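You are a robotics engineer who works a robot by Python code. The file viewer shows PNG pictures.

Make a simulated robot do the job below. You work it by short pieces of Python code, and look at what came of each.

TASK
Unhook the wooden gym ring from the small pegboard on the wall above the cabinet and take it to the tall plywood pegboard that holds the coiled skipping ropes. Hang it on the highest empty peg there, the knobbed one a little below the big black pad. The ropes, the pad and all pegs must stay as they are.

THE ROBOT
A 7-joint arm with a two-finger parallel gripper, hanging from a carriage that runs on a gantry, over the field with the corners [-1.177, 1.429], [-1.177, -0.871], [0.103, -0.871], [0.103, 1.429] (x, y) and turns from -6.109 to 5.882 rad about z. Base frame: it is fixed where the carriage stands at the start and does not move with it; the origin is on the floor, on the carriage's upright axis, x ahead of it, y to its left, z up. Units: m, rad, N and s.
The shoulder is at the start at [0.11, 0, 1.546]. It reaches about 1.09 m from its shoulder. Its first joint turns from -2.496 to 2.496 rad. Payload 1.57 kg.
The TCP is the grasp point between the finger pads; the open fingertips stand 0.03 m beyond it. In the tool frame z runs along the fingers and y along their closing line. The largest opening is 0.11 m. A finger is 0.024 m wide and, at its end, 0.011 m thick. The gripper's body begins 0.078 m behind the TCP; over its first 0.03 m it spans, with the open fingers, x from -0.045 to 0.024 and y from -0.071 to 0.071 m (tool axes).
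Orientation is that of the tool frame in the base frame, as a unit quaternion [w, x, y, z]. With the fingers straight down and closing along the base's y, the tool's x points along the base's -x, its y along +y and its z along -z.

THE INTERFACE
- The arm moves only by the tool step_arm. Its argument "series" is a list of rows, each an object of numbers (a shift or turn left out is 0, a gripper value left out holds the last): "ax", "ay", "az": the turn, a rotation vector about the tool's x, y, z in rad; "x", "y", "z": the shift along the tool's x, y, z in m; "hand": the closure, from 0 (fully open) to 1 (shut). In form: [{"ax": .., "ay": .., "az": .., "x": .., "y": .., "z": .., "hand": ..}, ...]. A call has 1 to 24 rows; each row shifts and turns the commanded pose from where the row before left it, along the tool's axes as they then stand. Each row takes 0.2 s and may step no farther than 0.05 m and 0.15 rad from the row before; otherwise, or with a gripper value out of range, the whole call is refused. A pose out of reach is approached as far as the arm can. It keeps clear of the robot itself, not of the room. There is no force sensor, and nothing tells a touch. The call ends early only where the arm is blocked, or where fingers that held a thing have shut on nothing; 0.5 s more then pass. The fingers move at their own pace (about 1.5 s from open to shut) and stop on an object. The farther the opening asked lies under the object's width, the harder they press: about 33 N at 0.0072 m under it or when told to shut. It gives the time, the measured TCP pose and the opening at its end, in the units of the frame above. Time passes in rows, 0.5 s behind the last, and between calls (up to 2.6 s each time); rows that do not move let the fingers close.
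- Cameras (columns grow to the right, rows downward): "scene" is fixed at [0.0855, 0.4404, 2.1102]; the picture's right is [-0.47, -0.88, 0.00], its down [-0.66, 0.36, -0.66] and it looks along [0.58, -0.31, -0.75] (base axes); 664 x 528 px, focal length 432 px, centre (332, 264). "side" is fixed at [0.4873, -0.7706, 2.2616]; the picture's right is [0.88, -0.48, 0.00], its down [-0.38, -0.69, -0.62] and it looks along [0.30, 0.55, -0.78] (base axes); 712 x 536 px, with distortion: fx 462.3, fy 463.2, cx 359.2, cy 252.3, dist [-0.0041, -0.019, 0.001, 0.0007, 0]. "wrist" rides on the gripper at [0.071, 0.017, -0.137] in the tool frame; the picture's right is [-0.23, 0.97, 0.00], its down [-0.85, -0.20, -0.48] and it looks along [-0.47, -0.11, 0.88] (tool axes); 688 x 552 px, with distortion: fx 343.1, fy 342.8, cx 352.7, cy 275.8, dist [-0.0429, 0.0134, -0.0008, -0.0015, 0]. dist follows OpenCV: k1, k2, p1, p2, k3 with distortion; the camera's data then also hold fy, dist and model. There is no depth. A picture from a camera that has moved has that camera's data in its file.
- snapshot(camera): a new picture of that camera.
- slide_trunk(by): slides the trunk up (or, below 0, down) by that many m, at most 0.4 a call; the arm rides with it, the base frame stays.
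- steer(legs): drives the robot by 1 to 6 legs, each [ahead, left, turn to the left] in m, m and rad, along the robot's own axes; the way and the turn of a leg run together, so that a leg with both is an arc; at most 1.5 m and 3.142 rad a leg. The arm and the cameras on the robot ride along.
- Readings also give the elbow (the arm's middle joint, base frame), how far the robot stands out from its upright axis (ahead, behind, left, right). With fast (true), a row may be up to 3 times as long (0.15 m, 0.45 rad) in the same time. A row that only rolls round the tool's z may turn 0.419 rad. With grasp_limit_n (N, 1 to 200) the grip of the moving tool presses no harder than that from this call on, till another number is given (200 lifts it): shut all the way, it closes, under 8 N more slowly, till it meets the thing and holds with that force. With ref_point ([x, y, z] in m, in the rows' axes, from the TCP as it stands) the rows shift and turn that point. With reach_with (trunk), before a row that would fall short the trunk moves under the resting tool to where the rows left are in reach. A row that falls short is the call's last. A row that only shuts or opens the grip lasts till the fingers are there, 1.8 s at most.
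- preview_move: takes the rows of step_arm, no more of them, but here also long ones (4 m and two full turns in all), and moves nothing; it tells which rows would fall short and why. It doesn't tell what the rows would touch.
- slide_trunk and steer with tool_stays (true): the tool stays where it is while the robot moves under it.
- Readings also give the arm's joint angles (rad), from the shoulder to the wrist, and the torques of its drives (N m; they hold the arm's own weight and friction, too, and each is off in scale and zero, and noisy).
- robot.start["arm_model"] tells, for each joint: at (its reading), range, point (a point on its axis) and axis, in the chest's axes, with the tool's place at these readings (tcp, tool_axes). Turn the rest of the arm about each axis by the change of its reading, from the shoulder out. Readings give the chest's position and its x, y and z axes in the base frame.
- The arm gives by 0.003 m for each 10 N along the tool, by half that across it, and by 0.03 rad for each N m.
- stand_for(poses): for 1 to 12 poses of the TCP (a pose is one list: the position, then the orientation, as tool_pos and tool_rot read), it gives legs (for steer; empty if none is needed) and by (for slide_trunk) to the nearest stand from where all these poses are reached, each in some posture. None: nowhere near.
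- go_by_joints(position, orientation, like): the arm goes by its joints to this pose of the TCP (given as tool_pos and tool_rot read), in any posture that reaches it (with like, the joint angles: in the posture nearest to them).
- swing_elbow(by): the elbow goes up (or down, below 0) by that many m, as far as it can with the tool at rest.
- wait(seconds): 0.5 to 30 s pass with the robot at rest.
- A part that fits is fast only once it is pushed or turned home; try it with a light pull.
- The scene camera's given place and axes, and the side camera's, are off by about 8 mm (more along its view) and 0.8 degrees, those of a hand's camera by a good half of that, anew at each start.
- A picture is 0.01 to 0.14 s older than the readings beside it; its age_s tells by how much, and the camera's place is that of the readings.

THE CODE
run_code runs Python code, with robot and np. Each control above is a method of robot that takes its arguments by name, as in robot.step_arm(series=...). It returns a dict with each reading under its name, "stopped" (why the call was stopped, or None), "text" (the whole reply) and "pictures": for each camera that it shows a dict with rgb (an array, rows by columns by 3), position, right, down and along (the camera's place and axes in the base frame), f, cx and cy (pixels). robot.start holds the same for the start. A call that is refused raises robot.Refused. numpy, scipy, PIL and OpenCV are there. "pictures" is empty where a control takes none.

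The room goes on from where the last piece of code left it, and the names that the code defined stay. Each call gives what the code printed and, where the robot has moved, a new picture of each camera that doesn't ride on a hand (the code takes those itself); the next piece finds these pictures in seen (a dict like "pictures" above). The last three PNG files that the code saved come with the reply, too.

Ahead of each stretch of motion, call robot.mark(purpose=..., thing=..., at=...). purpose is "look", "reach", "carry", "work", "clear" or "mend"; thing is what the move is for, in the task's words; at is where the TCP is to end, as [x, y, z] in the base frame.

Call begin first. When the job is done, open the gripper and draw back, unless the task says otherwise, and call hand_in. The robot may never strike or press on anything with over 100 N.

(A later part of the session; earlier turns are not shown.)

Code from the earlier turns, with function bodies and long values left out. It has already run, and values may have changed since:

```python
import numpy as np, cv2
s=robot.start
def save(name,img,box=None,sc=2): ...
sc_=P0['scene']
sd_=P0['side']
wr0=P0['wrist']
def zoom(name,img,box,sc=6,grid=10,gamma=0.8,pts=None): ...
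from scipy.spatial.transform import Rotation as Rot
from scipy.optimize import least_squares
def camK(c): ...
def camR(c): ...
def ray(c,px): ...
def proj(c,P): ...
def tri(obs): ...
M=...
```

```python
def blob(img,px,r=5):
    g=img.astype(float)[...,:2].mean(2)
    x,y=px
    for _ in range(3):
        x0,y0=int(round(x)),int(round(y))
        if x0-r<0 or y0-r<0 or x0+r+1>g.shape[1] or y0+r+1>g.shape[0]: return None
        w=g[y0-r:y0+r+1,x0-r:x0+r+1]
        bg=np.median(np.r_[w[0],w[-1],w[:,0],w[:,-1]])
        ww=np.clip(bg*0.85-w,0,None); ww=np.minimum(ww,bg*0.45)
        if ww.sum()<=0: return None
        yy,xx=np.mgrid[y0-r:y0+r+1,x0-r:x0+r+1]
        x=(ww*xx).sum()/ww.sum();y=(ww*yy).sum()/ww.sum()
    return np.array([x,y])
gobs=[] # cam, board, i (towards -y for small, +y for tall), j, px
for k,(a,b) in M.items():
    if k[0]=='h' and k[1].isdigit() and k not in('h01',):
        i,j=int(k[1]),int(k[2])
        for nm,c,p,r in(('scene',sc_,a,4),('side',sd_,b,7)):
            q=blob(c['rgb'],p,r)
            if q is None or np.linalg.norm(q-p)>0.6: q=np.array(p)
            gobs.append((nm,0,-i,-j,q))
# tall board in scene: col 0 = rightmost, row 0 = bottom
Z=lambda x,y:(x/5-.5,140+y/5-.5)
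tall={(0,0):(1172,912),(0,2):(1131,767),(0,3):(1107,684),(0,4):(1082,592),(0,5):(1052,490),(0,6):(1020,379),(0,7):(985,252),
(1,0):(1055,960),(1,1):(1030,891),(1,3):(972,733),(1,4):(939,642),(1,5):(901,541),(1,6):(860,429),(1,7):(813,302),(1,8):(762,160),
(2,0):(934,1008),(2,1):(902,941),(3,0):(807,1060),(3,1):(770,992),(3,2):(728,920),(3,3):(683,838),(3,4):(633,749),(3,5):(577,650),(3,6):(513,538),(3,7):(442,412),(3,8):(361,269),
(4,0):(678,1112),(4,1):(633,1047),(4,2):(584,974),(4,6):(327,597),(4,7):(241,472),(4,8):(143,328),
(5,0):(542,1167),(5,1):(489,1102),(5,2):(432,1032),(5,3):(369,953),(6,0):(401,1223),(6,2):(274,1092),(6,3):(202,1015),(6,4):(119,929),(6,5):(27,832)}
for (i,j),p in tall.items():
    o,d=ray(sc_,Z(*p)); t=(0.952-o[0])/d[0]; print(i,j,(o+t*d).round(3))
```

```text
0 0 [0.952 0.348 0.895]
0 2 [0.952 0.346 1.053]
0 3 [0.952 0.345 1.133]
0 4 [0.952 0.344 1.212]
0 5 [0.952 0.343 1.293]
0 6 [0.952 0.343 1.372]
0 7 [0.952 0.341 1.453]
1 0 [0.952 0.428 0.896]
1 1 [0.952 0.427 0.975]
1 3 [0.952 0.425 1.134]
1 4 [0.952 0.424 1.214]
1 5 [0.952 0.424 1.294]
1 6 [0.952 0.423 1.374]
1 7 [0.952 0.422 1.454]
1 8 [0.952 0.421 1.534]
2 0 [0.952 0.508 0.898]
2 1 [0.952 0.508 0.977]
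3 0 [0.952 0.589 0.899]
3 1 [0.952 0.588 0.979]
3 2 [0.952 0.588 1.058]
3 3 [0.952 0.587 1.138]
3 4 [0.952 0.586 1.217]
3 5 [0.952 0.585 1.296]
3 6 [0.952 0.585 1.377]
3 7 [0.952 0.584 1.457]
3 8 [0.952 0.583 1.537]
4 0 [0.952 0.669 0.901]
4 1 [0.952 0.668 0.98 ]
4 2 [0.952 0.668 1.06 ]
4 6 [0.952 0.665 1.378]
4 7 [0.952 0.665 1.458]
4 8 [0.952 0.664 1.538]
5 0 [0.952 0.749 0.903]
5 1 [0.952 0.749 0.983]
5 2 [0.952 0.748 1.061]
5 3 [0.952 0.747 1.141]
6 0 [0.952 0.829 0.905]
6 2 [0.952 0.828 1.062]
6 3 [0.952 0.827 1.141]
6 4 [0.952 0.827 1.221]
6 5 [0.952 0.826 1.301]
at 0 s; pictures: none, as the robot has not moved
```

```python
for (i,j),p in tall.items():
    p=np.array(Z(*p)); q=blob(sc_['rgb'],p,6)
    if q is None or np.linalg.norm(q-p)>0.6: q=p
    gobs.append(('scene',1,i,j,q))
for k,j in(('hBR',0),('hBR1',1),('hBR3',3),('hBR4',4),('hBR5',5),('hBR6',6)):
    gobs.append(('side',1,0,j,np.array(M[k][1])))
def q2R(q): return Rot.from_quat([q[1],q[2],q[3],q[0]]).as_matrix()
def R2q(R):
    q=Rot.from_matrix(R).as_quat(); return [float(q[3]),float(q[0]),float(q[1]),float(q[2])]
cams={'scene':sc_,'side':sd_,'w0':wr0}
pobs={}
for k,(a,b) in M.items():
    if k[0] in 'kc': pobs[k]=[('scene',a),('side',b)]
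pobs.update({'b1':[('scene',(255,484.7)),('side',(283.3,339.7)),('w0',(379.7,181))],
'b2':[('scene',(293.2,505.3)),('side',(264.7,370.3)),('w0',(333,141))],
'x1':[('scene',(283.8,482.5)),('side',(284.5,363)),('w0',(340,174.5))],
'x2':[('scene',(331.7,472.3)),('side',(289.5,403)),('w0',(275,170.5))],
'x3':[('scene',(290,476.3)),('side',(289.3,367.7)),('w0',(331.3,179))],
'dot':[('side',(316.7,308.6)),('w0',(410,246.8))],'y1':[('side',(224.7,259.5)),('w0',(596.7,96))],'y2':[('side',(216.5,247)),('w0',(639.5,80))],
'g1':[('side',(193,282.5)),('w0',(574.5,14))],'g2':[('side',(215,276)),('w0',(566,69))]})
zpri={'x1':0.005,'x2':0.005,'x3':0.005,'b1':0.01,'b2':0.01,'y1':0.016,'y2':0.016}
tp=np.array(s['tool_pos']);tR=q2R(s['tool_rot'])
fixed=[('scene',tp+tR@[0,0.0595,0.03],(229.5,469.5),1.0),('scene',tp+tR@[0,-0.0595,0.03],(276.3,445.5),1.0),('side',tp+tR@[0,-0.061,0.03],(204.5,257),1.2)]
def adj(c,d):
    R=camR(c);c2=dict(c);c2['position']=np.array(c['position'])+R@d[:3]
    R=R@Rot.from_rotvec(d[3:]).as_matrix();c2['right'],c2['down'],c2['along']=R.T;return c2
def solveBA(verbose=True):
    names=list(pobs)
    x0=np.r_[np.zeros(18),[0.944,-0.326,1.528,0.95,0.345,0.89,0,0.08],np.concatenate([tri([(cams[c],p) for c,p in pobs[n]])[0] for n in names])]
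    def getc(x): return {n:adj(c,x[0:6] if n=='scene' else x[6:12] if n=='side' else x[12:18]) for n,c in cams.items()}
    def f(x):
        C=getc(x);r=[x[0:6]/[.006,.006,.01,.01,.01,.01],x[6:12]/[.006,.006,.01,.01,.01,.01],x[12:18]/[.003,.003,.005,.006,.006,.006]]
        g=x[18:26];ey=np.array([-np.sin(g[6]),np.cos(g[6]),0])
        for n in C:
            Ps=[];ps=[];sg=[]
            for c,b,i,j,p in gobs:
                if c==n: Ps.append(g[3*b:3*b+3]+g[7]*(i*ey+j*np.array([0,0,1])));ps.append(p);sg.append(0.3 if n[0]!='w' else 0.5)
            for k,nm in enumerate(names):
                for c,p in pobs[nm]:
                    if c==n: Ps.append(x[26+3*k:29+3*k]);ps.append(p);sg.append(0.5)
            for c,P,p,sig in fixed:
                if c==n: Ps.append(P);ps.append(p);sg.append(sig)
            if Ps: r.append(((proj(C[n],Ps)-np.array(ps))/np.array(sg)[:,None]).ravel())
        r.append([(x[26+3*names.index(n)+2]-z)/0.004 for n,z in zpri.items()])
        return np.concatenate(r)
    so=least_squares(f,x0,loss='soft_l1',f_scale=2,x_scale=0.01)
    x=so.x;cov=np.linalg.inv(so.jac.T@so.jac);sd=np.sqrt(np.diag(cov))
    pts={n:x[26+3*k:29+3*k] for k,n in enumerate(names)}
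    if verbose:
        print('rms',np.sqrt(np.mean(so.fun**2)),'max',np.abs(so.fun).max());print(x[:18].reshape(3,6).round(4));print(x[18:26].round(4),sd[18:26].round(4))
        for k,n in enumerate(names):print(n,pts[n].round(4),sd[26+3*k:29+3*k].round(4))
    return x,getc(x),pts
X,C,PT=solveBA()
for c,P,p,_ in fixed: print(proj(C[c],P),p)
```

```text
rms 0.4084166663262906 max 1.6087606638521565
[[-0.0051 -0.0077  0.0161 -0.005   0.0085 -0.0123]
 [ 0.0021 -0.0018  0.006   0.0009 -0.      0.0037]
 [-0.0008  0.0019 -0.0023 -0.0077 -0.0054  0.0024]]
[ 0.9466 -0.3242  1.5264  0.9501  0.3356  0.8858 -0.0047  0.08  ] [0.0032 0.0037 0.0041 0.0022 0.0025 0.003  0.0038 0.0003]
k1 [ 0.846  -0.4034  1.5269] [0.0035 0.0038 0.0042]
k2 [ 0.8458 -0.4831  1.5266] [0.0037 0.004  0.0043]
k3 [ 0.8458 -0.5633  1.5263] [0.004  0.0042 0.0043]
kring [ 0.8457 -0.644   1.3661] [0.0042 0.0044 0.0041]
cTL [ 0.9478 -0.2847  1.5648] [0.0033 0.0037 0.0043]
ktarget [0.8497 0.4954 1.4466] [0.0027 0.0025 0.0041]
kpadR [0.8511 0.4957 1.6055] [0.0027 0.0024 0.0043]
kpadL [0.8506 0.6555 1.606 ] [0.003  0.0025 0.0043]
kyel [0.851  0.7347 1.4466] [0.0031 0.0027 0.0041]
kolive [0.8516 0.6555 1.2864] [0.003  0.0026 0.004 ]
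kred [0.8505 0.4956 1.2875] [0.0027 0.0025 0.0039]
klow [0.8511 0.6555 1.127 ] [0.003  0.0027 0.004 ]
cBR [0.9506 0.2758 0.849 ] [0.003  0.003  0.0042]
b1 [0.7042 0.4706 0.0127] [0.0026 0.0024 0.0037]
b2 [0.5498 0.3547 0.0133] [0.0024 0.0022 0.0037]
x1 [0.6555 0.3501 0.0044] [0.0025 0.0024 0.0034]
x2 [0.5938 0.1443 0.0014] [0.0026 0.0025 0.0036]
x3 [0.6653 0.3167 0.0018] [0.0026 0.0024 0.0037]
dot [0.9329 0.5261 0.0724] [0.0037 0.0033 0.0066]
y1 [0.6033 1.1497 0.0163] [0.0039 0.0045 0.0039]
y2 [0.5883 1.2704 0.0158] [0.0042 0.005  0.0039]
g1 [0.3839 1.0641 0.0313] [0.0036 0.011  0.0171]
g2 [0.5108 1.0513 0.025 ] [0.0037 0.0098 0.0156]
[[229.77788713 468.22127545]] (229.5, 469.5)
[[274.71616257 445.07795781]] (276.3, 445.5)
[[203.52678092 258.44868978]] (204.5, 257)
at 0 s; pictures: none, as the robot has not moved
```

```python
Za=lambda x,y:(395+x/6-.5,30+y/6-.5)
Zb=lambda x,y:(410+x/4-.5,205+y/4-.5)
ra=[Za(*p) for p in [(790,534),(863,615),(840,700),(770,808),(680,888),(585,921),(499,830),(530,725),(600,635),(700,560),(552,830),(590,873),(680,825),(760,735),(808,615),(775,587),(690,628),(600,725)]]
rb=[Zb(*p) for p in [(265,703),(208,775),(230,880),(300,1010),(400,1112),(490,1147),(543,1075),(515,965),(440,835),(350,742),(260,775),(285,875),(350,985),(420,1060),(472,1088),(465,1010),(400,878),(320,790)]]
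def ringpts(c,n,R,N=360):
    n=n/np.linalg.norm(n);u=np.cross(n,[0,0,1.]);u/=np.linalg.norm(u);v=np.cross(u,n)
    t=np.linspace(0,2*np.pi,N,endpoint=False)
    return c+R*(np.outer(np.cos(t),u)+np.outer(np.sin(t),v))
def fitring(obs,x0):
    rays=[ray(c,p) for c,ps in obs for p in ps]
    O=np.array([r[0] for r in rays]);Dd=np.array([r[1] for r in rays])
    def f(x):
        P=ringpts(x[:3],np.array([1,x[3],x[4]]),x[5],1440)
        V=P[None]-O[:,None];dist=np.linalg.norm(np.cross(V,Dd[:,None]),axis=2).min(1)
        return dist-x[6]
    so=least_squares(f,x0,x_scale=[.01,.01,.01,.1,.1,.01,.01],loss='soft_l1',f_scale=0.001,diff_step=None)
    return so.x,so.fun
xr,res=fitring([(C['scene'],ra),(C['side'],rb)],[0.9,-0.644,1.29,0,0,0.1,0.014])
print(xr.round(4),res.std(),np.abs(res).max())
# knob and peg size
for nm,k,rp in(('side','k3',7),('side','kring',6.2),('scene','ktarget',5.6)):
    print(k,rp/C[nm]['f']*((PT[k]-C[nm]['position'])@C[nm]['along']))
# cabinet things
for k,a,b in[('spraytop',(463,263),(331,378)),('cabFL',(420,325),(290,410)),('radiohandle',(437,227),(420,386)),('white',(489.5,244),(447,491)),('padcorner',(262,149),(318,112))]:
    print(k,tri([(C['scene'],a),(C['side'],b)]))
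zoom('a.png',sc_['rgb'],(460,105,560,195),10,pts=proj(C['scene'],ringpts(xr[:3],np.array([1,xr[3],xr[4]]),xr[5],60)))
zoom('b.png',sd_['rgb'],(450,370,560,500),8,pts=proj(C['side'],ringpts(xr[:3],np.array([1,xr[3],xr[4]]),xr[5],60)))
```

```text
[ 0.8863 -0.6435  1.2842 -0.0026 -0.0074  0.1026  0.0138] 0.0012459800431705802 0.00356488843647273
k3 0.0119597514524284
kring 0.011681768163446134
ktarget 0.011732675197508459
spraytop (array([ 0.65762943, -0.31124218,  1.14494445]), [0.002030346858247842, 0.002030346858247503])
cabFL (array([ 0.59381913, -0.21544909,  0.9031265 ]), [0.05358224463900523, 0.05358224463900536])
radiohandle (array([ 0.87698379, -0.40872335,  1.0547266 ]), [0.003510955216361919, 0.003510955216362127])
white (array([ 0.81928398, -0.64405978,  0.9145905 ]), [0.0012894926614373553, 0.0012894926614371337])
padcorner (array([0.89273969, 0.18375007, 1.54860087]), [0.002114108310121767, 0.0021141083101219784])
at 0 s; pictures: a.png, b.png
```

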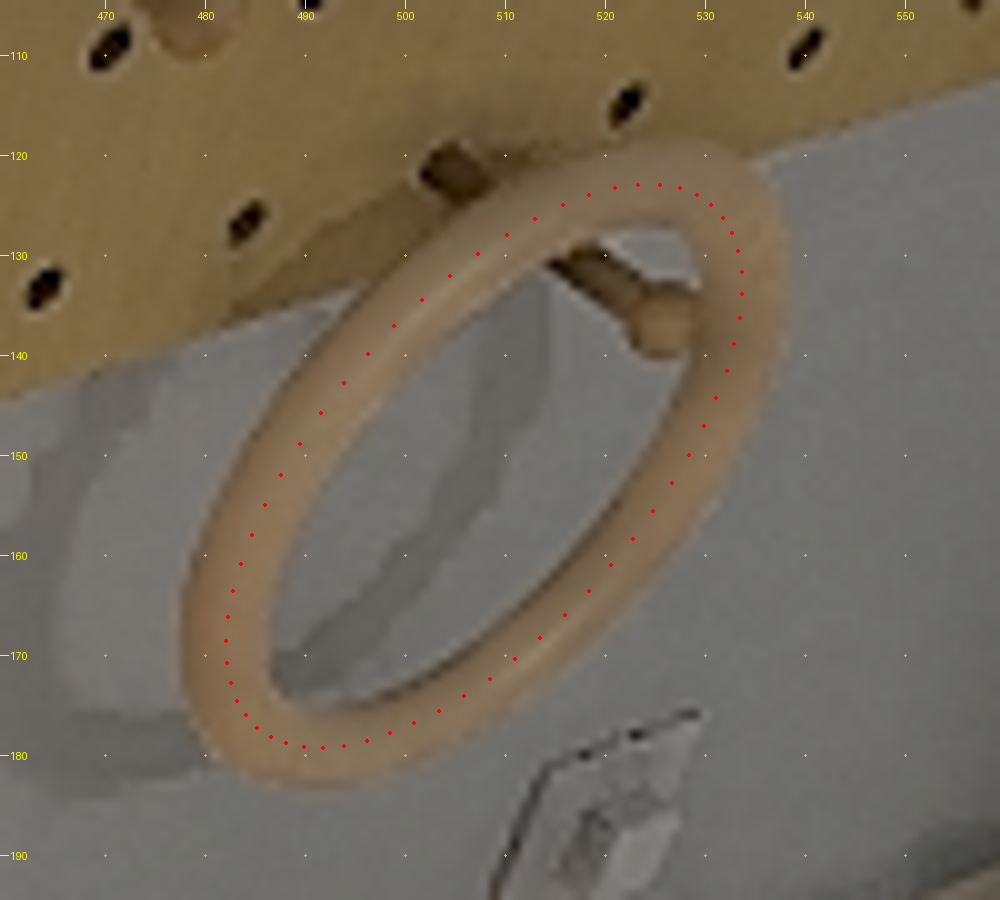

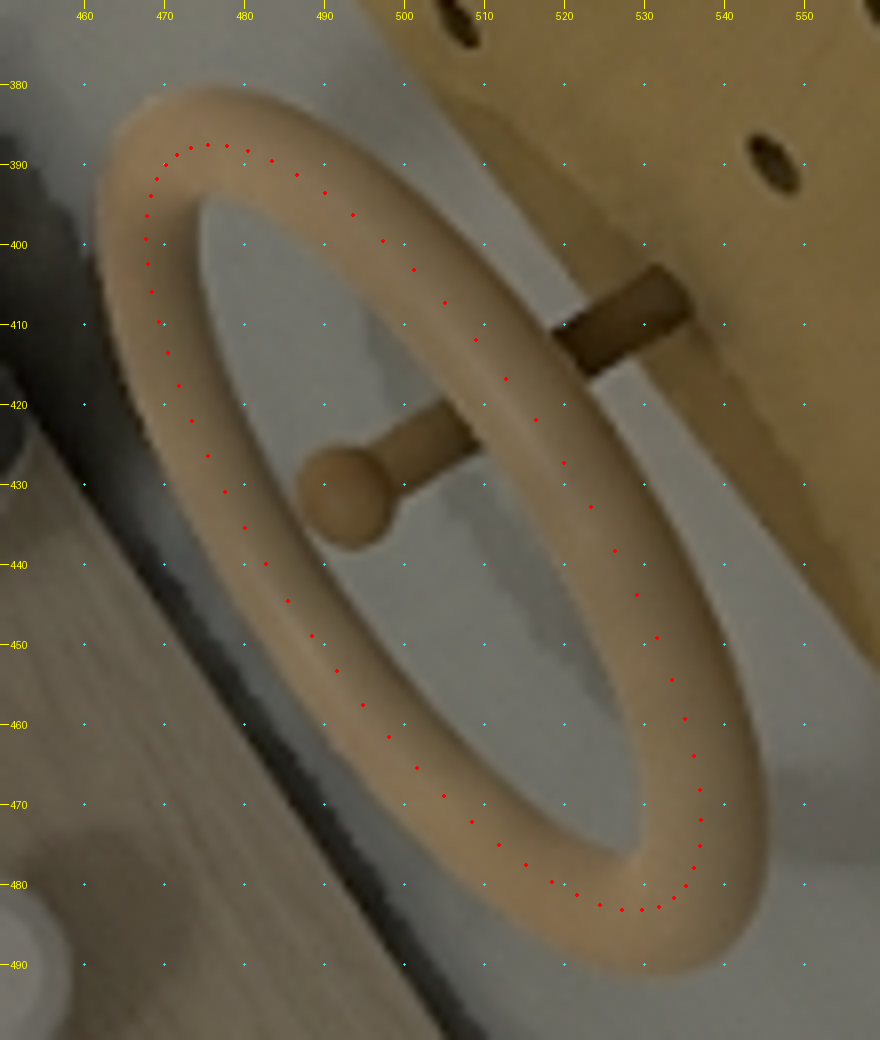

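```python
am=s['arm_model'];AT=np.array(am['at']);RG=np.array(am['range']);AP=np.array(am['point']);AX=np.array(am['axis'])
def fk(q,allp=False):
    R=np.eye(3);t=np.zeros(3);ps=[]
    for i in range(7):
        ps.append(R@AP[i]+t)
        Ri=Rot.from_rotvec(AX[i]*(q[i]-AT[i])).as_matrix()
        t=t+R@(AP[i]-Ri@AP[i]);R=R@Ri
    p=R@np.array(am['tcp'])+t;Rt=R@np.array(am['tool_axes']).T
    return (p,Rt,np.array(ps)) if allp else (p,Rt)
def ik(p,R,q0,w=0.003):
    sc=np.linalg.norm(AX,axis=1)
    q0=np.clip(q0,RG[:,0]+1e-4,RG[:,1]-1e-4)
    def f(q):
        a,B=fk(q);return np.r_[a-p,0.3*Rot.from_matrix(B@R.T).as_rotvec(),w*(q-q0)*sc]
    so=least_squares(f,q0,bounds=(RG[:,0],RG[:,1]))
    return so.x,np.linalg.norm(so.fun[:6])
Rup=np.array([[0,0,1],[0,-1,0],[1,0,0.]]).T   # tool x up, y -> -y, z -> +x
Rdn=np.array([[0,0,-1],[0,1,0],[1,0,0.]]).T
ch=np.array(s['chest position']);q0=np.array(s['joint angles'])
for nm,Rg in(('up',Rup),('dn',Rdn)):
  for yrel in(0.35,0.2,0.0,-0.2):
    q=q0.copy();p1=np.array([0.72,yrel,1.284]);rv=Rot.from_matrix(Rg@tR.T).as_rotvec();em=0
    for t in np.linspace(0,1,25):
        q,e=ik(tp+(p1-tp)*t-ch,Rot.from_rotvec(rv*t).as_matrix()@tR,q);em=max(em,e)
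    print(nm,yrel,rv.round(2),q.round(2),round(em,4),round(e,4))
    for x in np.linspace(.72,.886,5): q,e=ik(np.array([x,yrel,1.284])-ch,Rg,q)
    print('    ',q.round(2),round(e,4),(fk(q,True)[2]+ch)[[2,3,5]].round(2).tolist())
print(robot.stand_for(poses=[[0.886,-0.747,1.284]+R2q(Rup),[0.74,-0.747,1.32]+R2q(Rup)]))
zoom('a.png',sc_['rgb'],(110,195,210,325),10)
zoom('b.png',sd_['rgb'],(250,75,320,190),11,gamma=0.7)
```

```text
up 0.35 [ 2.22  0.   -2.22] [ 1.68 -0.34 -0.28 -0.12  1.86 -0.32 -1.6 ] 0.1533 0.0002
     [ 1.27 -0.26 -0.63 -0.08  2.38 -0.21 -1.64] 0.1119 [[0.15, -0.01, 1.31], [0.35, 0.16, 1.3], [0.56, 0.27, 1.3]]
up 0.2 [ 2.22  0.   -2.22] [ 1.53 -0.11 -0.63 -0.3   2.76 -0.43 -1.76] 0.1604 0.0401
     [ 1.47 -0.25 -0.63 -0.08  2.39 -0.17 -1.62] 0.0507 [[0.15, -0.02, 1.31], [0.37, 0.11, 1.29], [0.61, 0.17, 1.29]]
up 0.0 [ 2.22  0.   -2.22] [ 2.27 -0.1  -0.63 -0.3  -0.12  0.17  1.25] 0.1576 0.0136
     [ 1.97 -0.33 -0.63 -0.06 -2.3  -0.01  2.84] 0.0172 [[0.14, -0.02, 1.33], [0.4, -0.02, 1.34], [0.64, -0.0, 1.29]]
up -0.2 [ 2.22  0.   -2.22] [ 1.43  0.61 -0.63 -0.3   2.78 -0.46  0.38] 0.142 0.142
     [ 1.43  0.41 -0.63  0.01  1.7  -0.06  1.12] 0.0098 [[0.18, -0.21, 1.35], [0.42, -0.22, 1.27], [0.66, -0.2, 1.28]]
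dn 0.35 [-0.   -1.57 -0.  ] [-0.16  0.65 -0.63 -0.3  -1.52 -0.44  2.66] 0.0926 0.068
     [ 0.06  0.62 -0.54 -0.19 -1.75 -0.33  2.34] 0.0 [[0.33, 0.02, 1.43], [0.47, 0.24, 1.4], [0.65, 0.35, 1.28]]
dn 0.2 [-0.   -1.57 -0.  ] [ 0.02  0.65 -0.63 -0.3  -1.52 -0.43  2.66] 0.1436 0.1415
     [ 0.32  0.65 -0.63 -0.27 -2.01 -0.34  2.8 ] 0.0337 [[0.32, -0.03, 1.43], [0.49, 0.16, 1.4], [0.67, 0.21, 1.25]]
dn 0.0 [-0.   -1.57 -0.  ] [ 0.9   0.47 -0.63 -0.3  -2.86 -0.55  2.9 ] 0.2196 0.1945
     [ 0.65  0.65 -0.63 -0.29 -2.36 -0.34  3.  ] 0.0689 [[0.3, -0.1, 1.43], [0.52, 0.03, 1.4], [0.71, 0.03, 1.25]]
dn -0.2 [-0.   -1.57 -0.  ] [ 1.16  0.54 -0.63 -0.3  -2.86 -0.48  3.  ] 0.258 0.1835
     [ 1.18  0.56 -0.63 -0.16 -2.86 -0.2   3.  ] 0.0613 [[0.23, -0.19, 1.4], [0.48, -0.18, 1.35], [0.71, -0.18, 1.27]]
{'stopped': None, 'text': 'legs: [[0.0997, -0.3, 0.0]]\nby: 0.0', 'legs': [[0.0997, -0.3, 0.0]], 'by': 0.0, 'pictures': {}}
at 0 s; pictures: scene, side, a.png, b.png
```

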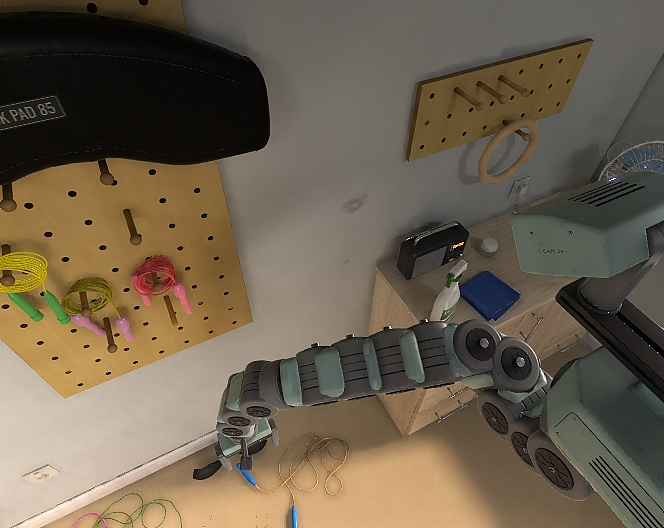

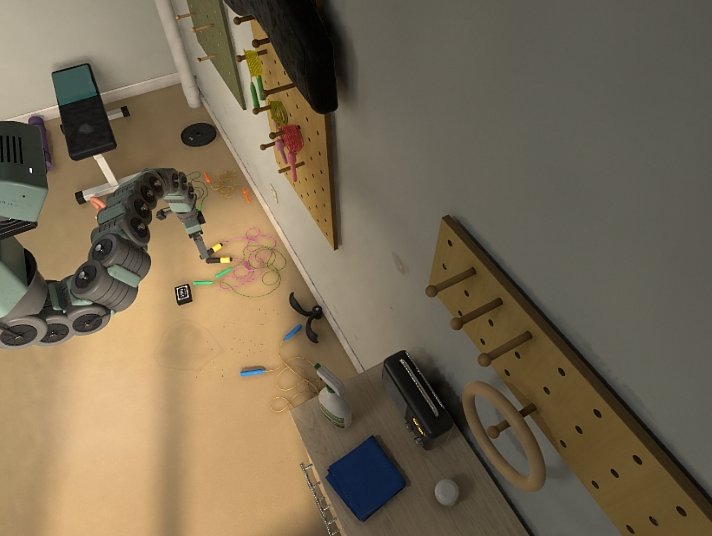

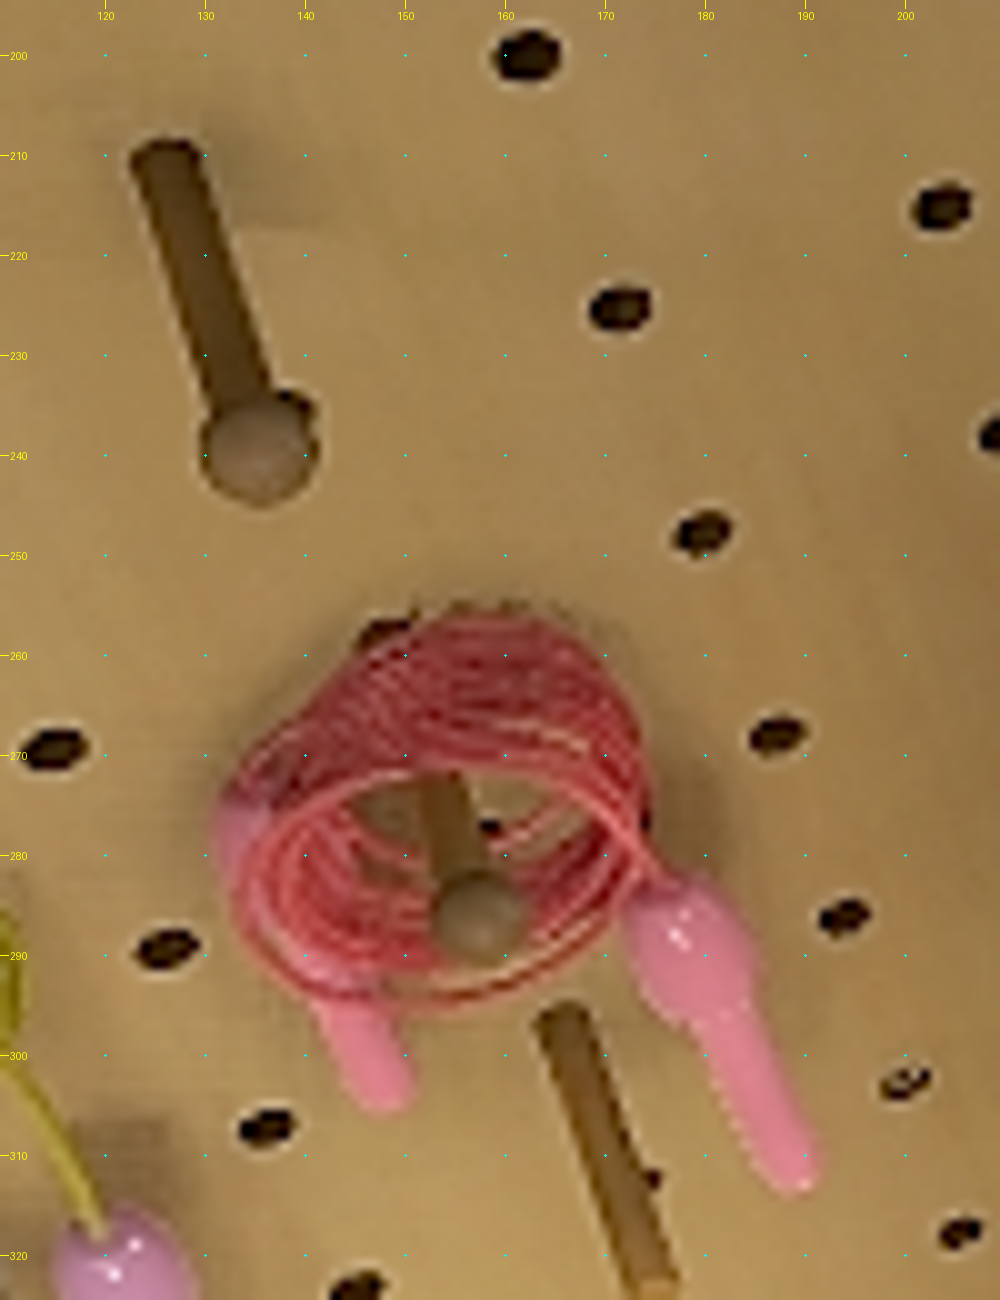

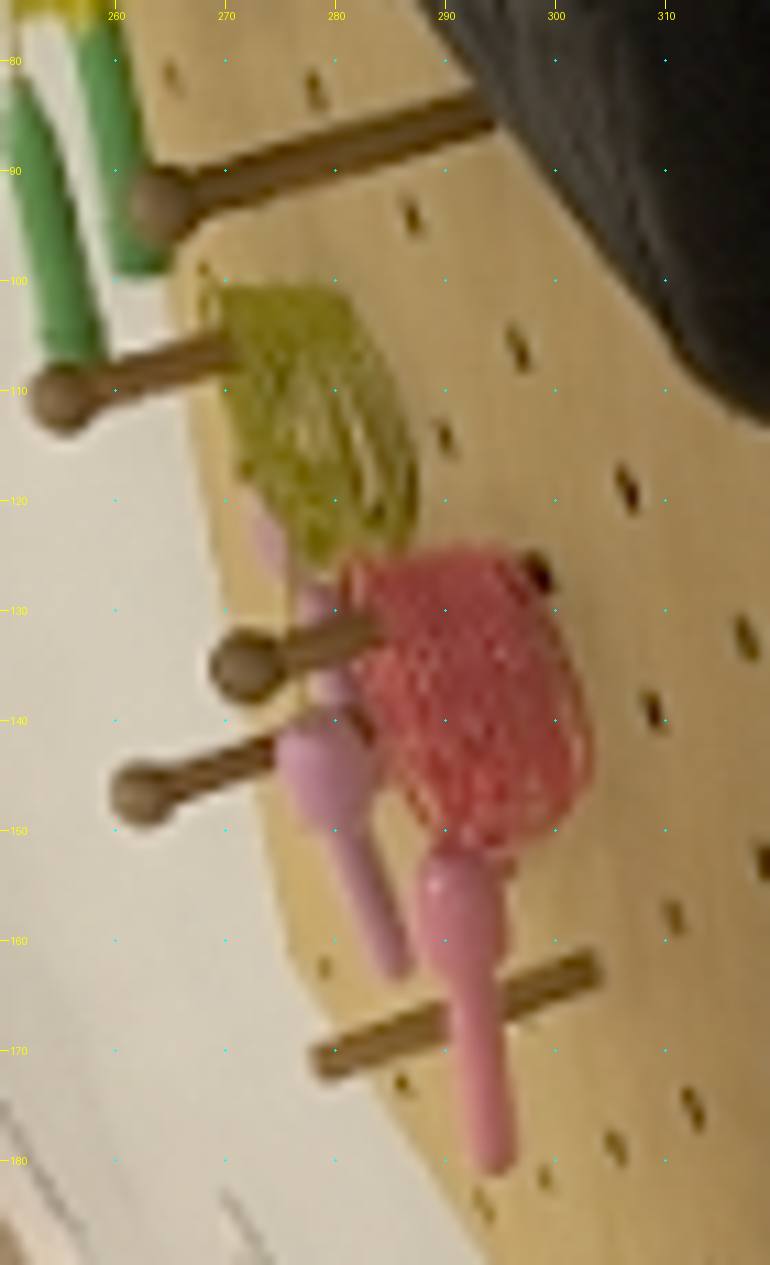

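```python
for k,a,b in[('pinkball',(178.5,289),(291.6,157)),('pinkend',(189,312),(294.3,180)),('green',(64,320),(256,107)),('greentop',(46,291),(251,83))]:
    print(k,tri([(C['scene'],a),(C['side'],b)]))
for x in (0.88,0.885,0.89,0.895,0.9): print(x,proj(C['scene'],[x,0.4956,1.2875+0.010]).round(1),proj(C['side'],[x,0.4956,1.2875+0.010]).round(1))
scl=np.linalg.norm(AX,axis=1)
def margin(q): return (np.minimum(q-RG[:,0],RG[:,1]-q)*scl)
def ikc(p,R,q0,w=0.002,wc=0.002):
    q0=np.clip(q0,RG[:,0]+1e-4,RG[:,1]-1e-4);mid=RG.mean(1);hr=(RG[:,1]-RG[:,0])/2
    def f(q):
        a,B=fk(q);return np.r_[a-p,0.3*Rot.from_matrix(B@R.T).as_rotvec(),w*(q-q0)*scl,wc*((q-mid)/hr)**3]
    so=least_squares(f,q0,bounds=(RG[:,0],RG[:,1]))
    return so.x,np.linalg.norm(so.fun[:6])
for yrel in(0.35,0.15,0.0,-0.2,-0.4):
  for z in (1.284,1.39):
    q=np.array([0.06-(yrel-0.35)*1.2,0.55,-0.5,-0.1,-1.75,-0.33,-0.8]);out=[]
    for x in(1.0,1.05,1.1,1.15,1.0,0.95,0.9,0.85,0.8):
        q,e=ikc(np.array([x,yrel,z])-ch,Rup,q);out.append((x,round(float(e),3),round(float(margin(q).min()),2)))
        if x==0.95: qq=q.copy()
    print(yrel,z,sorted(out)[:],qq.round(2))
```

```text
pinkball (array([0.89441236, 0.45567224, 1.20287303]), [0.0010779014574802278, 0.001077901457480763])
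pinkend (array([0.89124911, 0.45310119, 1.09934011]), [0.00047696182588799187, 0.0004769618258878732])
green (array([0.87097776, 0.70877903, 1.26380728]), [0.00017041695308263238, 0.0001704169530829705])
greentop (array([0.86871199, 0.69939984, 1.36818203]), [0.0011461359719320342, 0.001146135971931872])
0.88 [[153.2 274.8]] [[279.5 129.9]]
0.885 [[152.7 273.4]] [[280.9 129.4]]
0.89 [[152.2 272. ]] [[282.2 129. ]]
0.895 [[151.7 270.6]] [[283.6 128.6]]
0.9 [[151.3 269.2]] [[285.  128.1]]
0.35 1.284 [(0.8, 0.0, 0.17), (0.85, 0.0, 0.15), (0.9, 0.0, 0.23), (0.95, 0.0, 0.38), (1.0, 0.035, 0.35), (1.0, 0.035, 0.35), (1.05, 0.077, 0.33), (1.1, 0.12, 0.32), (1.15, 0.164, 0.31)] [-0.17  0.52 -0.28 -0.06 -1.83 -0.26 -1.23]
0.35 1.39 [(0.8, 0.0, 0.24), (0.85, 0.0, 0.22), (0.9, 0.0, 0.28), (0.95, 0.0, 0.26), (1.0, 0.027, 0.2), (1.0, 0.027, 0.2), (1.05, 0.07, 0.2), (1.1, 0.114, 0.2), (1.15, 0.159, 0.2)] [-0.08  0.56 -0.35  0.02 -1.33 -0.27 -1.82]
0.15 1.284 [(0.8, 0.108, 0.0), (0.85, 0.069, 0.0), (0.9, 0.035, 0.0), (0.95, 0.0, 0.0), (1.0, 0.0, 0.22), (1.0, 0.0, 0.31), (1.05, 0.014, 0.33), (1.1, 0.061, 0.23), (1.15, 0.109, 0.14)] [ 0.49  0.64 -0.63 -0.22 -2.08 -0.27 -0.44]
0.15 1.39 [(0.8, 0.001, 0.0), (0.85, 0.0, 0.0), (0.9, 0.0, 0.18), (0.95, 0.0, 0.32), (1.0, 0.0, 0.0), (1.0, 0.014, 0.0), (1.05, 0.007, 0.16), (1.1, 0.054, 0.17), (1.15, 0.102, 0.18)] [-0.82  0.54  0.41 -0.01 -2.51 -0.   -0.67]
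0.0 1.284 [(0.8, 0.137, 0.0), (0.85, 0.094, 0.0), (0.9, 0.051, 0.0), (0.95, 0.014, 0.0), (1.0, 0.0, 0.17), (1.0, 0.0, 0.19), (1.05, 0.001, 0.0), (1.1, 0.048, 0.0), (1.15, 0.096, 0.0)] [ 0.75  0.65 -0.63 -0.25 -2.51 -0.28 -0.08]
0.0 1.39 [(0.8, 0.0, 0.24), (0.85, 0.0, 0.23), (0.9, 0.0, 0.35), (0.95, 0.0, 0.39), (1.0, 0.0, 0.0), (1.0, 0.0, 0.26), (1.05, 0.0, 0.18), (1.1, 0.038, 0.0), (1.15, 0.088, 0.0)] [-0.45  0.46  0.33  0.11 -2.47  0.11 -0.52]
-0.2 1.284 [(0.8, 0.0, 0.13), (0.85, 0.0, 0.17), (0.9, 0.0, 0.36), (0.95, 0.0, 0.43), (1.0, 0.0, 0.36), (1.0, 0.0, 0.53), (1.05, 0.027, 0.35), (1.1, 0.074, 0.33), (1.15, 0.121, 0.32)] [-0.17  0.5   0.32 -0.   -1.4   0.16 -1.72]
-0.2 1.39 [(0.8, 0.0, 0.24), (0.85, 0.0, 0.27), (0.9, 0.0, 0.4), (0.95, 0.0, 0.35), (1.0, 0.0, 0.24), (1.0, 0.0, 0.26), (1.05, 0.019, 0.19), (1.1, 0.066, 0.19), (1.15, 0.114, 0.19)] [-0.16  0.53  0.32  0.04 -1.88  0.17 -1.23]
-0.4 1.284 [(0.8, 0.0, 0.61), (0.85, 0.0, 0.59), (0.9, 0.0, 0.47), (0.95, 0.019, 0.36), (1.0, 0.058, 0.34), (1.0, 0.058, 0.34), (1.05, 0.099, 0.33), (1.1, 0.141, 0.32), (1.15, 0.185, 0.31)] [ 0.75  0.53 -0.15 -0.03 -1.33  0.14 -1.83]
-0.4 1.39 [(0.8, 0.0, 0.55), (0.85, 0.0, 0.45), (0.9, 0.0, 0.35), (0.95, 0.01, 0.19), (1.0, 0.05, 0.19), (1.0, 0.05, 0.19), (1.05, 0.091, 0.19), (1.1, 0.134, 0.19), (1.15, 0.178, 0.19)] [ 0.75  0.58 -0.15 -0.04 -1.52  0.14 -1.57]
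at 0 s; pictures: none, as the robot has not moved
```

```python
def rows_from(p,R,poses):
    rows=[]
    for P in poses:
        p2,R2=np.array(P[0],float),P[1]
        d=R.T@(p2-p);a=Rot.from_matrix(R.T@R2).as_rotvec()
        r=dict(x=float(d[0]),y=float(d[1]),z=float(d[2]),ax=float(a[0]),ay=float(a[1]),az=float(a[2]))
        if len(P)>2 and P[2] is not None: r['hand']=float(P[2])
        rows.append(r);p,R=p2,R2
    return rows
def bez(ps,t):
    ps=[np.array(p,float) for p in ps]
    while len(ps)>1: ps=[a*(1-t)+b*t for a,b in zip(ps[:-1],ps[1:])]
    return ps[0]
def mx(rows): return (round(max(np.linalg.norm([r['x'],r['y'],r['z']]) for r in rows),4),round(max(np.linalg.norm([r['ax'],r['ay'],r['az']]) for r in rows),3))
rv=Rot.from_matrix(Rup@tR.T).as_rotvec()
if rv[0]>0: rv=rv*(1-2*np.pi/np.linalg.norm(rv))
print(rv)
for nm,cp in(('A',[tp,(0.72,0.25,1.2),(0.74,-0.33,1.284)]),('A2',[tp,(0.72,0.2,1.1),(0.74,-0.33,1.284)]),('B',[tp,(0.7,0.35,1.1),(0.81,0.10,1.284)]),('C',[tp,(0.7,0.3,1.1),(0.8,-0.1,1.284)])):
    poses=[(bez(cp,t),Rot.from_rotvec(rv*t).as_matrix()@tR) for t in np.linspace(0,1,23)[1:]]
    poses.append((np.array(cp[-1])+[0.146,0,0],Rup))
    rows=rows_from(tp,tR,poses)
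    print(nm,mx(rows[:-1]),robot.preview_move(series=rows)['text'])
    q=q0.copy();o=[]
    for P in poses:
        q,e=ikc(P[0]-ch,P[1],q);o.append(np.r_[q,e])
    print(np.array(o)[[2,5,8,11,14,17,21,22]].round(2))
```

```text
[-2.22344147 -0.          2.22344147]
A (np.float64(0.0526), np.float64(0.143)) would fall short: row 9, 10, 11, 12, 13, 14, 15, 16, 17, 18, 19, 20, 21, 22, 23 (row 9: joint 2, 3 at its end (1 is at the shoulder); short by 0.01 m and 0.035 rad; another posture of the arm reaches the last pose; with reach_with the robot looks for a place from which the rows are in reach)
[[-0.03  0.65 -0.58 -0.12  0.17 -0.5   0.79  0.  ]
 [ 0.07  0.65 -0.63 -0.09 -0.07 -0.59  0.46  0.  ]
 [ 0.09  0.65 -0.63 -0.12 -0.36 -0.6   0.12  0.03]
 [-0.12  0.65 -0.49 -0.3  -0.79 -0.44  0.17  0.06]
 [ 0.22  0.65 -0.63 -0.3  -1.04 -0.44  0.01  0.11]
 [ 0.64  0.59 -0.63 -0.3  -1.81 -0.45  0.02  0.17]
 [ 1.27  0.63 -0.63 -0.3  -2.86 -0.39  0.19  0.14]
 [ 1.23  0.65 -0.63 -0.25 -2.86 -0.28  0.17  0.07]]
A2 (np.float64(0.0504), np.float64(0.143)) would fall short: row 9, 10, 11, 12, 13, 14, 15, 16, 17, 18, 19, 20, 21, 22, 23 (row 9: joint 2, 3 at its end (1 is at the shoulder); short by 0.005 m and 0.017 rad; another posture of the arm reaches the last pose; with reach_with the robot looks for a place from which the rows are in reach)
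[[-0.18  0.65 -0.49 -0.19  0.13 -0.42  0.72  0.  ]
 [-0.04  0.65 -0.56 -0.17 -0.09 -0.5   0.47  0.  ]
 [ 0.06  0.65 -0.63 -0.19 -0.35 -0.51  0.23  0.02]
 [ 0.06  0.65 -0.63 -0.3  -0.7  -0.42  0.22  0.04]
 [ 0.28  0.63 -0.63 -0.3  -1.09 -0.43  0.05  0.1 ]
 [ 0.85  0.51 -0.63 -0.3  -2.22 -0.51  0.07  0.15]
 [ 1.27  0.63 -0.63 -0.3  -2.86 -0.39  0.19  0.14]
 [ 1.23  0.65 -0.63 -0.25 -2.86 -0.28  0.17  0.07]]
B (np.float64(0.0297), np.float64(0.143)) would fall short: row 7, 8, 9 (row 7: the arm can't take that pose from this posture; short by 0.016 m and 0.105 rad; another posture of the arm reaches the last pose; with reach_with the robot looks for a place from which the rows are in reach)
[[-0.27  0.61 -0.43 -0.15  0.02 -0.47  0.77  0.  ]
 [-0.41  0.58 -0.32 -0.11 -0.34 -0.56  0.44  0.  ]
 [-0.49  0.58 -0.27 -0.13 -0.65 -0.56  0.14  0.  ]
 [-0.39  0.6  -0.36 -0.2  -0.86 -0.51 -0.    0.  ]
 [-0.23  0.64 -0.5  -0.29 -1.03 -0.44 -0.03  0.  ]
 [ 0.03  0.65 -0.63 -0.3  -1.28 -0.42 -0.17  0.04]
 [ 0.39  0.63 -0.63 -0.3  -2.04 -0.39 -0.26  0.12]
 [ 0.58  0.65 -0.63 -0.23 -2.22 -0.27 -0.31  0.  ]]
C (np.float64(0.0405), np.float64(0.143)) would fall short: row 13, 14, 15, 16, 17, 18, 19, 20, 21, 22, 23 (row 13: joint 2, 3 at its end (1 is at the shoulder); short by 0.019 m and 0.087 rad; another posture of the arm reaches the last pose; with reach_with the robot looks for a place from which the rows are in reach)
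[[-0.25  0.63 -0.44 -0.17  0.06 -0.45  0.75  0.  ]
 [-0.3   0.61 -0.39 -0.16 -0.25 -0.52  0.47  0.  ]
 [-0.3   0.62 -0.41 -0.2  -0.5  -0.5   0.23  0.  ]
 [-0.26  0.65 -0.45 -0.29 -0.76 -0.43  0.15  0.  ]
 [ 0.04  0.65 -0.63 -0.3  -0.97 -0.43  0.03  0.03]
 [ 0.27  0.62 -0.63 -0.3  -1.45 -0.43 -0.11  0.1 ]
 [ 0.99  0.61 -0.63 -0.3  -2.86 -0.41  0.1   0.13]
 [ 0.95  0.65 -0.63 -0.25 -2.77 -0.27  0.1   0.01]]
at 0 s; pictures: scene, side
```

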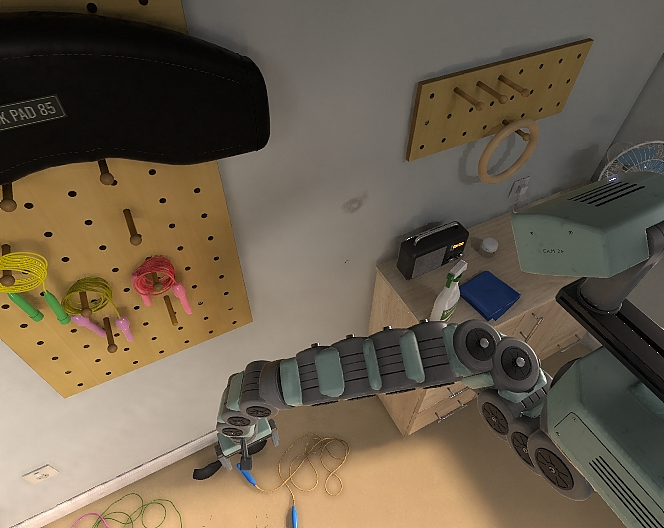

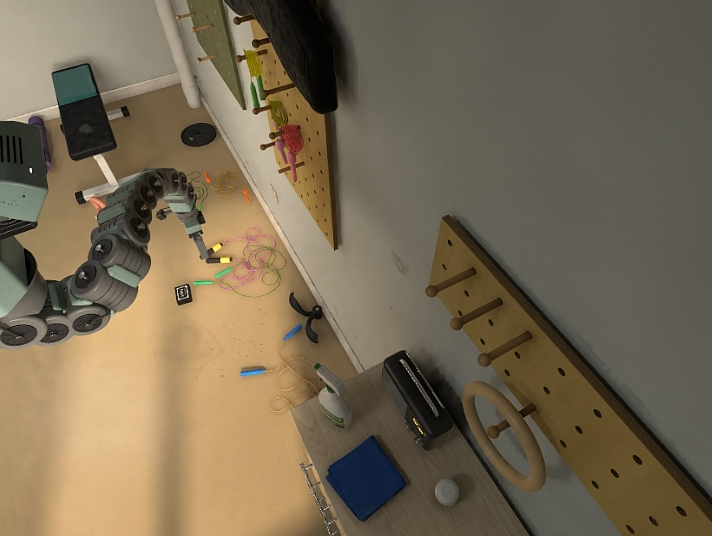

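```python
rng=np.random.default_rng(0)
def job(bx,y1,y2):
    W=[(0.74-bx,y1,1.284),(0.886-bx,y1,1.284),(0.886-bx,y1,1.32),(0.75-bx,y1,1.33),(0.75-bx,y2,1.39),(0.865-bx,y2,1.39),(0.865-bx,y2,1.365),(0.70-bx,y2,1.365)]
    out=[np.array(W[0])]
    for a,b in zip(W[:-1],W[1:]):
        a=np.array(a);b=np.array(b);n=int(np.ceil(np.linalg.norm(b-a)/0.06))
        out+= [a+(b-a)*k/n for k in range(1,n+1)]
    return out
import time;t0=time.time()
for bx,y1,y2 in((0,0.1,0.3),(-0.06,0.1,0.3),(0,-0.25,0.3)):
    J=job(bx,y1,y2);sols=[]
    for k in range(30):
        q=rng.uniform(RG[:,0],RG[:,1])*0.8
        q,e=ikc(J[0]-ch,Rup,q,w=1e-5)
        if e<1e-3 and all(np.abs((q-a)*scl).max()>0.3 for a in sols): sols.append(q)
    print(bx,y1,y2)
    for qs in sols:
        q=qs.copy();em=0;mm=9
        for p in J:
            q,e=ikc(p-ch,Rup,q);em=max(em,e);mm=min(mm,margin(q).min())
        print('  ',qs.round(2),'->',q.round(2),'err',round(em,3),'marg',round(mm,2),'dist',np.linalg.norm((qs-q0)*scl).round(2),(fk(qs,True)[2]+ch)[3].round(2))
print(time.time()-t0)
```

```text
0 0.1 0.3
   [ 2.2  -0.18 -0.48 -0.28 -0.39  0.21  1.12] -> [ 1.77 -0.29 -0.44 -0.22 -0.72  0.29  1.12] err 0.067 marg 0.0 dist 3.87 [ 0.35 -0.07  1.2 ]
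   [-0.55  0.2   0.45  0.5   0.05 -0.4  -2.46] -> [-1.09  0.31  0.43  0.43 -0.3  -0.48 -2.6 ] err 0.0 marg 0.13 dist 5.14 [ 0.36 -0.02  1.13]
   [ 0.15  0.2  -0.45  0.53 -0.4  -0.37  2.56] -> [-0.32  0.32 -0.48  0.47 -1.14 -0.36  3.  ] err 0.067 marg 0.0 dist 3.59 [0.34 0.2  1.13]
-0.06 0.1 0.3
   [ 0.24  0.23 -0.44  0.47 -0.41 -0.33  2.69] -> [-0.15  0.32 -0.49  0.43 -1.   -0.35  3.  ] err 0.091 marg 0.0 dist 3.42 [0.38 0.17 1.14]
   [-0.58  0.24  0.43  0.43  0.07 -0.35 -2.58] -> [-1.03  0.34  0.39  0.38 -0.32 -0.42 -2.65] err 0.001 marg 0.0 dist 5.03 [0.39 0.01 1.14]
   [ 0.3   0.22 -0.4   0.33  2.7   0.16 -0.22] -> [-0.03  0.31 -0.41  0.31  2.06  0.25  0.37] err 0.0 marg 0.16 dist 3.91 [0.39 0.14 1.12]
   [ 2.15 -0.23 -0.48 -0.19 -0.55  0.13  1.22] -> [ 1.7  -0.35 -0.49 -0.11 -0.94  0.2   1.33] err 0.118 marg 0.0 dist 3.86 [ 0.37 -0.04  1.23]
0 -0.25 0.3
   [ 1.08  0.22 -0.39  0.46  0.44 -0.47  2.4 ] -> [-0.32  0.32 -0.48  0.47 -1.14 -0.36  3.  ] err 0.067 marg 0.0 dist 3.38 [ 0.41 -0.1   1.12]
   [ 0.13  0.25  0.35  0.32 -1.94  0.2  -0.52] -> [-1.32  0.28  0.6   0.37 -0.18 -0.44 -2.41] err 0.06 marg 0.0 dist 4.49 [ 0.35 -0.16  1.12]
   [-1.93 -0.36  0.3  -0.08 -1.72 -0.21  1.42] -> [-2.46 -0.42  0.63  0.12  0.43 -0.28 -0.66] err 0.137 marg 0.0 dist 4.62 [ 0.28 -0.16  1.3 ]
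   [-2.02 -0.35  0.4  -0.09  1.31  0.13 -1.69] -> [-2.46 -0.42  0.63 -0.   -2.01  0.18  1.74] err 0.135 marg 0.0 dist 5.25 [ 0.31 -0.1   1.3 ]
8.266499042510986
at 0 s; pictures: none, as the robot has not moved
```

```python
def Rg(al,th=0):
    R=np.array([[0,np.sin(al),np.cos(al)],[0,-np.cos(al),np.sin(al)],[1,0,0]]).T
    return Rot.from_rotvec([0,th,0]).as_matrix()@R
wc_t=dict(C['w0']);wc_t['position']=tR.T@(C['w0']['position']-tp)
for k in('right','down','along'): wc_t[k]=tR.T@C['w0'][k]
im=wr0['rgb'].copy()
for al,col in((np.radians(30),(255,0,0)),(np.radians(45),(0,255,0)),(np.radians(55),(0,0,255))):
    R=Rg(al);c=np.array([0,-0.103,0])
    P=c+0.103*np.c_[np.cos(np.linspace(0,6.28,90)),np.sin(np.linspace(0,6.28,90)),np.zeros(90)]
    for u in proj(wc_t,P): cv2.circle(im,tuple(int(v) for v in u),1,col,-1)
    for d in([-0.03,0,0.08],[0.015,0,-0.08]):
        u=proj(wc_t,c+R.T@d)[0];cv2.circle(im,tuple(int(v) for v in u),15,col,1)
save('a.png',im,sc=1.3)
al=np.radians(45);th=np.radians(16)
def track(qs,W):
    q=qs.copy();em=0;mm=9;log=[]
    for a,b in zip(W[:-1],W[1:]):
        a=np.array(a);b=np.array(b);n=int(np.ceil(np.linalg.norm(b-a)/0.04))
        for k in range(1,n+1):
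            v=a+(b-a)*k/n;q,e=ikc(v[:3]-ch,Rg(al,v[3]),q,wc=0.0005);em=max(em,e);mm=min(mm,margin(q).min())
        log.append(np.r_[q,(fk(q,True)[2]+ch)[3]])
    return em,mm,np.array(log)
for bx,y1,y2 in((0,0.1,0.3),(0,0.0,0.3),(0,-0.15,0.3),(0,0.13,0.2),(0.03,-0.15,0.3)):
    W=[(0.74-bx,y1,1.357,0),(0.886-bx,y1,1.357,0),(0.886-bx,y1,1.385,0),(0.76-bx,y1,1.40,0),(0.76-bx,y2,1.46,th),(0.875-bx,y2,1.46,th),(0.875-bx,y2,1.44,th),(0.72-bx,y2,1.46,th)]
    qs,e=ikc(np.array(W[0][:3])-ch,Rg(al),np.array([0.15+(0.1-y1)*2.6,0.2,-0.45,0.53,-0.4,-0.37,1.78]),w=1e-4)
    em,mm,log=track(qs,W);print(bx,y1,y2,qs.round(3),e,em,mm);print(log.round(2))
```

```text
0 0.1 0.3 [ 0.051  0.296 -0.394  0.555 -0.546 -0.474  1.897] 1.4940452858927545e-05 9.636442551086535e-06 0.2318861998907473
[[ 0.19  0.35 -0.32  0.39 -0.43 -0.36  2.25  0.48  0.12  1.18]
 [ 0.19  0.38 -0.33  0.39 -0.45 -0.38  2.26  0.5   0.12  1.2 ]
 [ 0.07  0.35 -0.39  0.53 -0.59 -0.5   1.96  0.45  0.19  1.19]
 [-0.25  0.49 -0.36  0.39 -0.95 -0.58  2.39  0.45  0.29  1.3 ]
 [-0.18  0.53 -0.26  0.27 -0.66 -0.5   2.65  0.51  0.23  1.34]
 [-0.18  0.51 -0.26  0.28 -0.67 -0.49  2.64  0.51  0.24  1.32]
 [-0.34  0.49 -0.35  0.43 -1.05 -0.6   2.28  0.42  0.32  1.29]]
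0 0.0 0.3 [ 0.328  0.284 -0.408  0.569 -0.302 -0.522  1.832] 2.1320438004567944e-05 9.638000970291122e-06 0.23071015828942845
[[ 0.41  0.34 -0.34  0.41 -0.21 -0.38  2.11  0.49  0.04  1.18]
 [ 0.41  0.37 -0.35  0.41 -0.24 -0.4   2.14  0.51  0.04  1.19]
 [ 0.33  0.34 -0.41  0.55 -0.36 -0.54  1.91  0.48  0.1   1.18]
 [-0.25  0.49 -0.35  0.39 -0.95 -0.58  2.39  0.45  0.29  1.3 ]
 [-0.18  0.53 -0.25  0.27 -0.65 -0.5   2.65  0.51  0.23  1.34]
 [-0.19  0.51 -0.25  0.28 -0.67 -0.49  2.64  0.51  0.24  1.32]
 [-0.34  0.49 -0.34  0.43 -1.04 -0.6   2.28  0.42  0.32  1.29]]
0 -0.15 0.3 [ 0.75   0.281 -0.369  0.536  0.138 -0.544  1.895] 1.9952210274704798e-05 9.519997552753344e-06 0.17932330884364142
[[ 0.7   0.36 -0.31  0.38  0.14 -0.38  2.01  0.5  -0.09  1.18]
 [ 0.71  0.38 -0.32  0.38  0.11 -0.4   2.06  0.51 -0.09  1.2 ]
 [ 0.74  0.33 -0.37  0.52  0.07 -0.55  1.99  0.48 -0.06  1.18]
 [-0.29  0.49 -0.32  0.4  -0.92 -0.59  2.38  0.45  0.29  1.3 ]
 [-0.2   0.53 -0.23  0.28 -0.64 -0.5   2.64  0.51  0.24  1.33]
 [-0.21  0.51 -0.23  0.28 -0.66 -0.49  2.63  0.51  0.24  1.32]
 [-0.38  0.49 -0.31  0.43 -1.02 -0.61  2.27  0.43  0.32  1.29]]
0 0.13 0.2 [-0.024  0.3   -0.387  0.545 -0.614 -0.457  1.94 ] 1.2531311078354412e-05 7.82284005187676e-06 0.10709272416684489
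[[ 0.12  0.36 -0.31  0.39 -0.5  -0.35  2.31  0.48  0.14  1.18]
 [ 0.13  0.38 -0.32  0.39 -0.51 -0.37  2.31  0.49  0.14  1.2 ]
 [ 0.    0.35 -0.39  0.53 -0.65 -0.49  1.99  0.44  0.21  1.19]
 [-0.06  0.48 -0.4   0.45 -0.91 -0.62  2.19  0.48  0.24  1.29]
 [ 0.03  0.51 -0.31  0.33 -0.58 -0.54  2.49  0.53  0.17  1.31]
 [ 0.03  0.49 -0.31  0.34 -0.59 -0.53  2.47  0.53  0.17  1.3 ]
 [-0.15  0.49 -0.41  0.48 -1.04 -0.64  2.06  0.45  0.27  1.29]]
0.03 -0.15 0.3 [ 0.761  0.272 -0.375  0.566  0.147 -0.579  1.889] 2.8526937716575068e-05 8.199762359806008e-06 0.05067496711447086
[[ 0.72  0.34 -0.33  0.41  0.14 -0.41  1.98  0.49 -0.08  1.17]
 [ 0.72  0.36 -0.34  0.41  0.1  -0.43  2.03  0.5  -0.08  1.19]
 [ 0.75  0.33 -0.38  0.55  0.07 -0.59  1.97  0.48 -0.06  1.17]
 [-0.36  0.49 -0.3   0.42 -0.98 -0.6   2.3   0.43  0.31  1.29]
 [-0.24  0.52 -0.24  0.31 -0.69 -0.53  2.57  0.5   0.25  1.32]
 [-0.24  0.5  -0.24  0.32 -0.7  -0.52  2.56  0.49  0.25  1.3 ]
 [-0.44  0.49 -0.31  0.45 -1.09 -0.62  2.19  0.41  0.34  1.29]]
at 0 s; pictures: a.png
```

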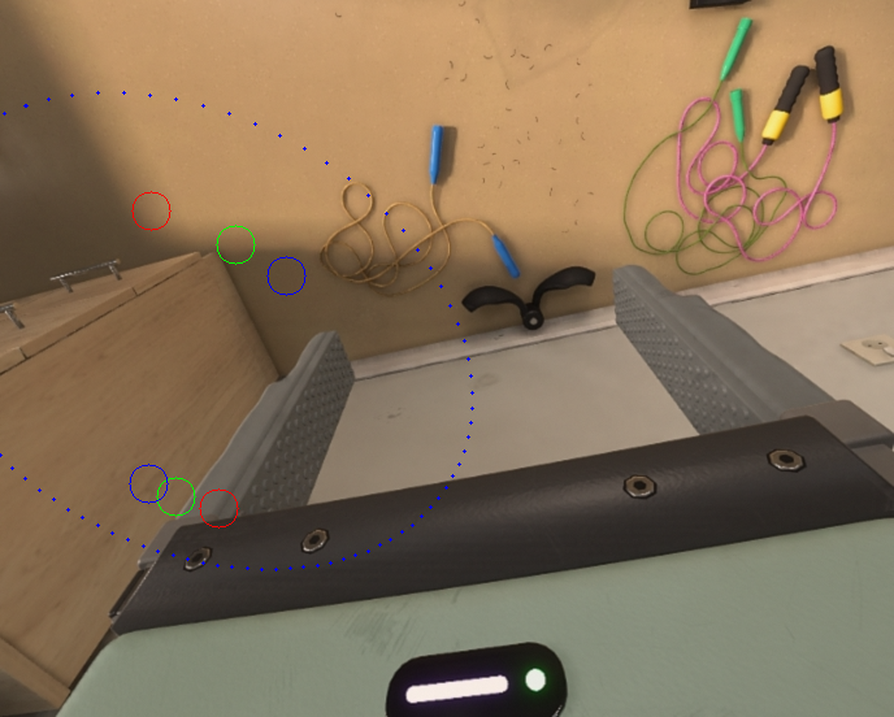

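```python
RC=xr[:3].copy();RR=0.103
G=RC+RR*Rg(al)[:,1];print(G)
robot.mark(purpose='reach',thing='wooden gym ring',at=[float(v) for v in G])
r=robot.go_by_joints(position=[0.75,0.0,float(G[2])],orientation=R2q(Rg(al)),like=[0.328,0.284,-0.408,0.56,-0.302,-0.51,1.832])
print(r['text'])
print(fk(np.array(r['joint angles']))[0]+r['chest position'])
w1=robot.snapshot(camera='wrist')['pictures']['wrist'];r1=r
save('a.png',w1['rgb'],sc=1.5)
```

```text
[ 0.88633222 -0.71637625  1.35698223]
Traceback (most recent call last):
  File "code14", line 5, in <module>
    r=robot.go_by_joints(position=[0.75,0.0,float(G[2])],orientation=R2q(Rg(al)),like=[0.328,0.284,-0.408,0.56,-0.302,-0.51,1.832])
Refused: it found no way there; nothing moved
at 0 s; pictures: scene, side
```

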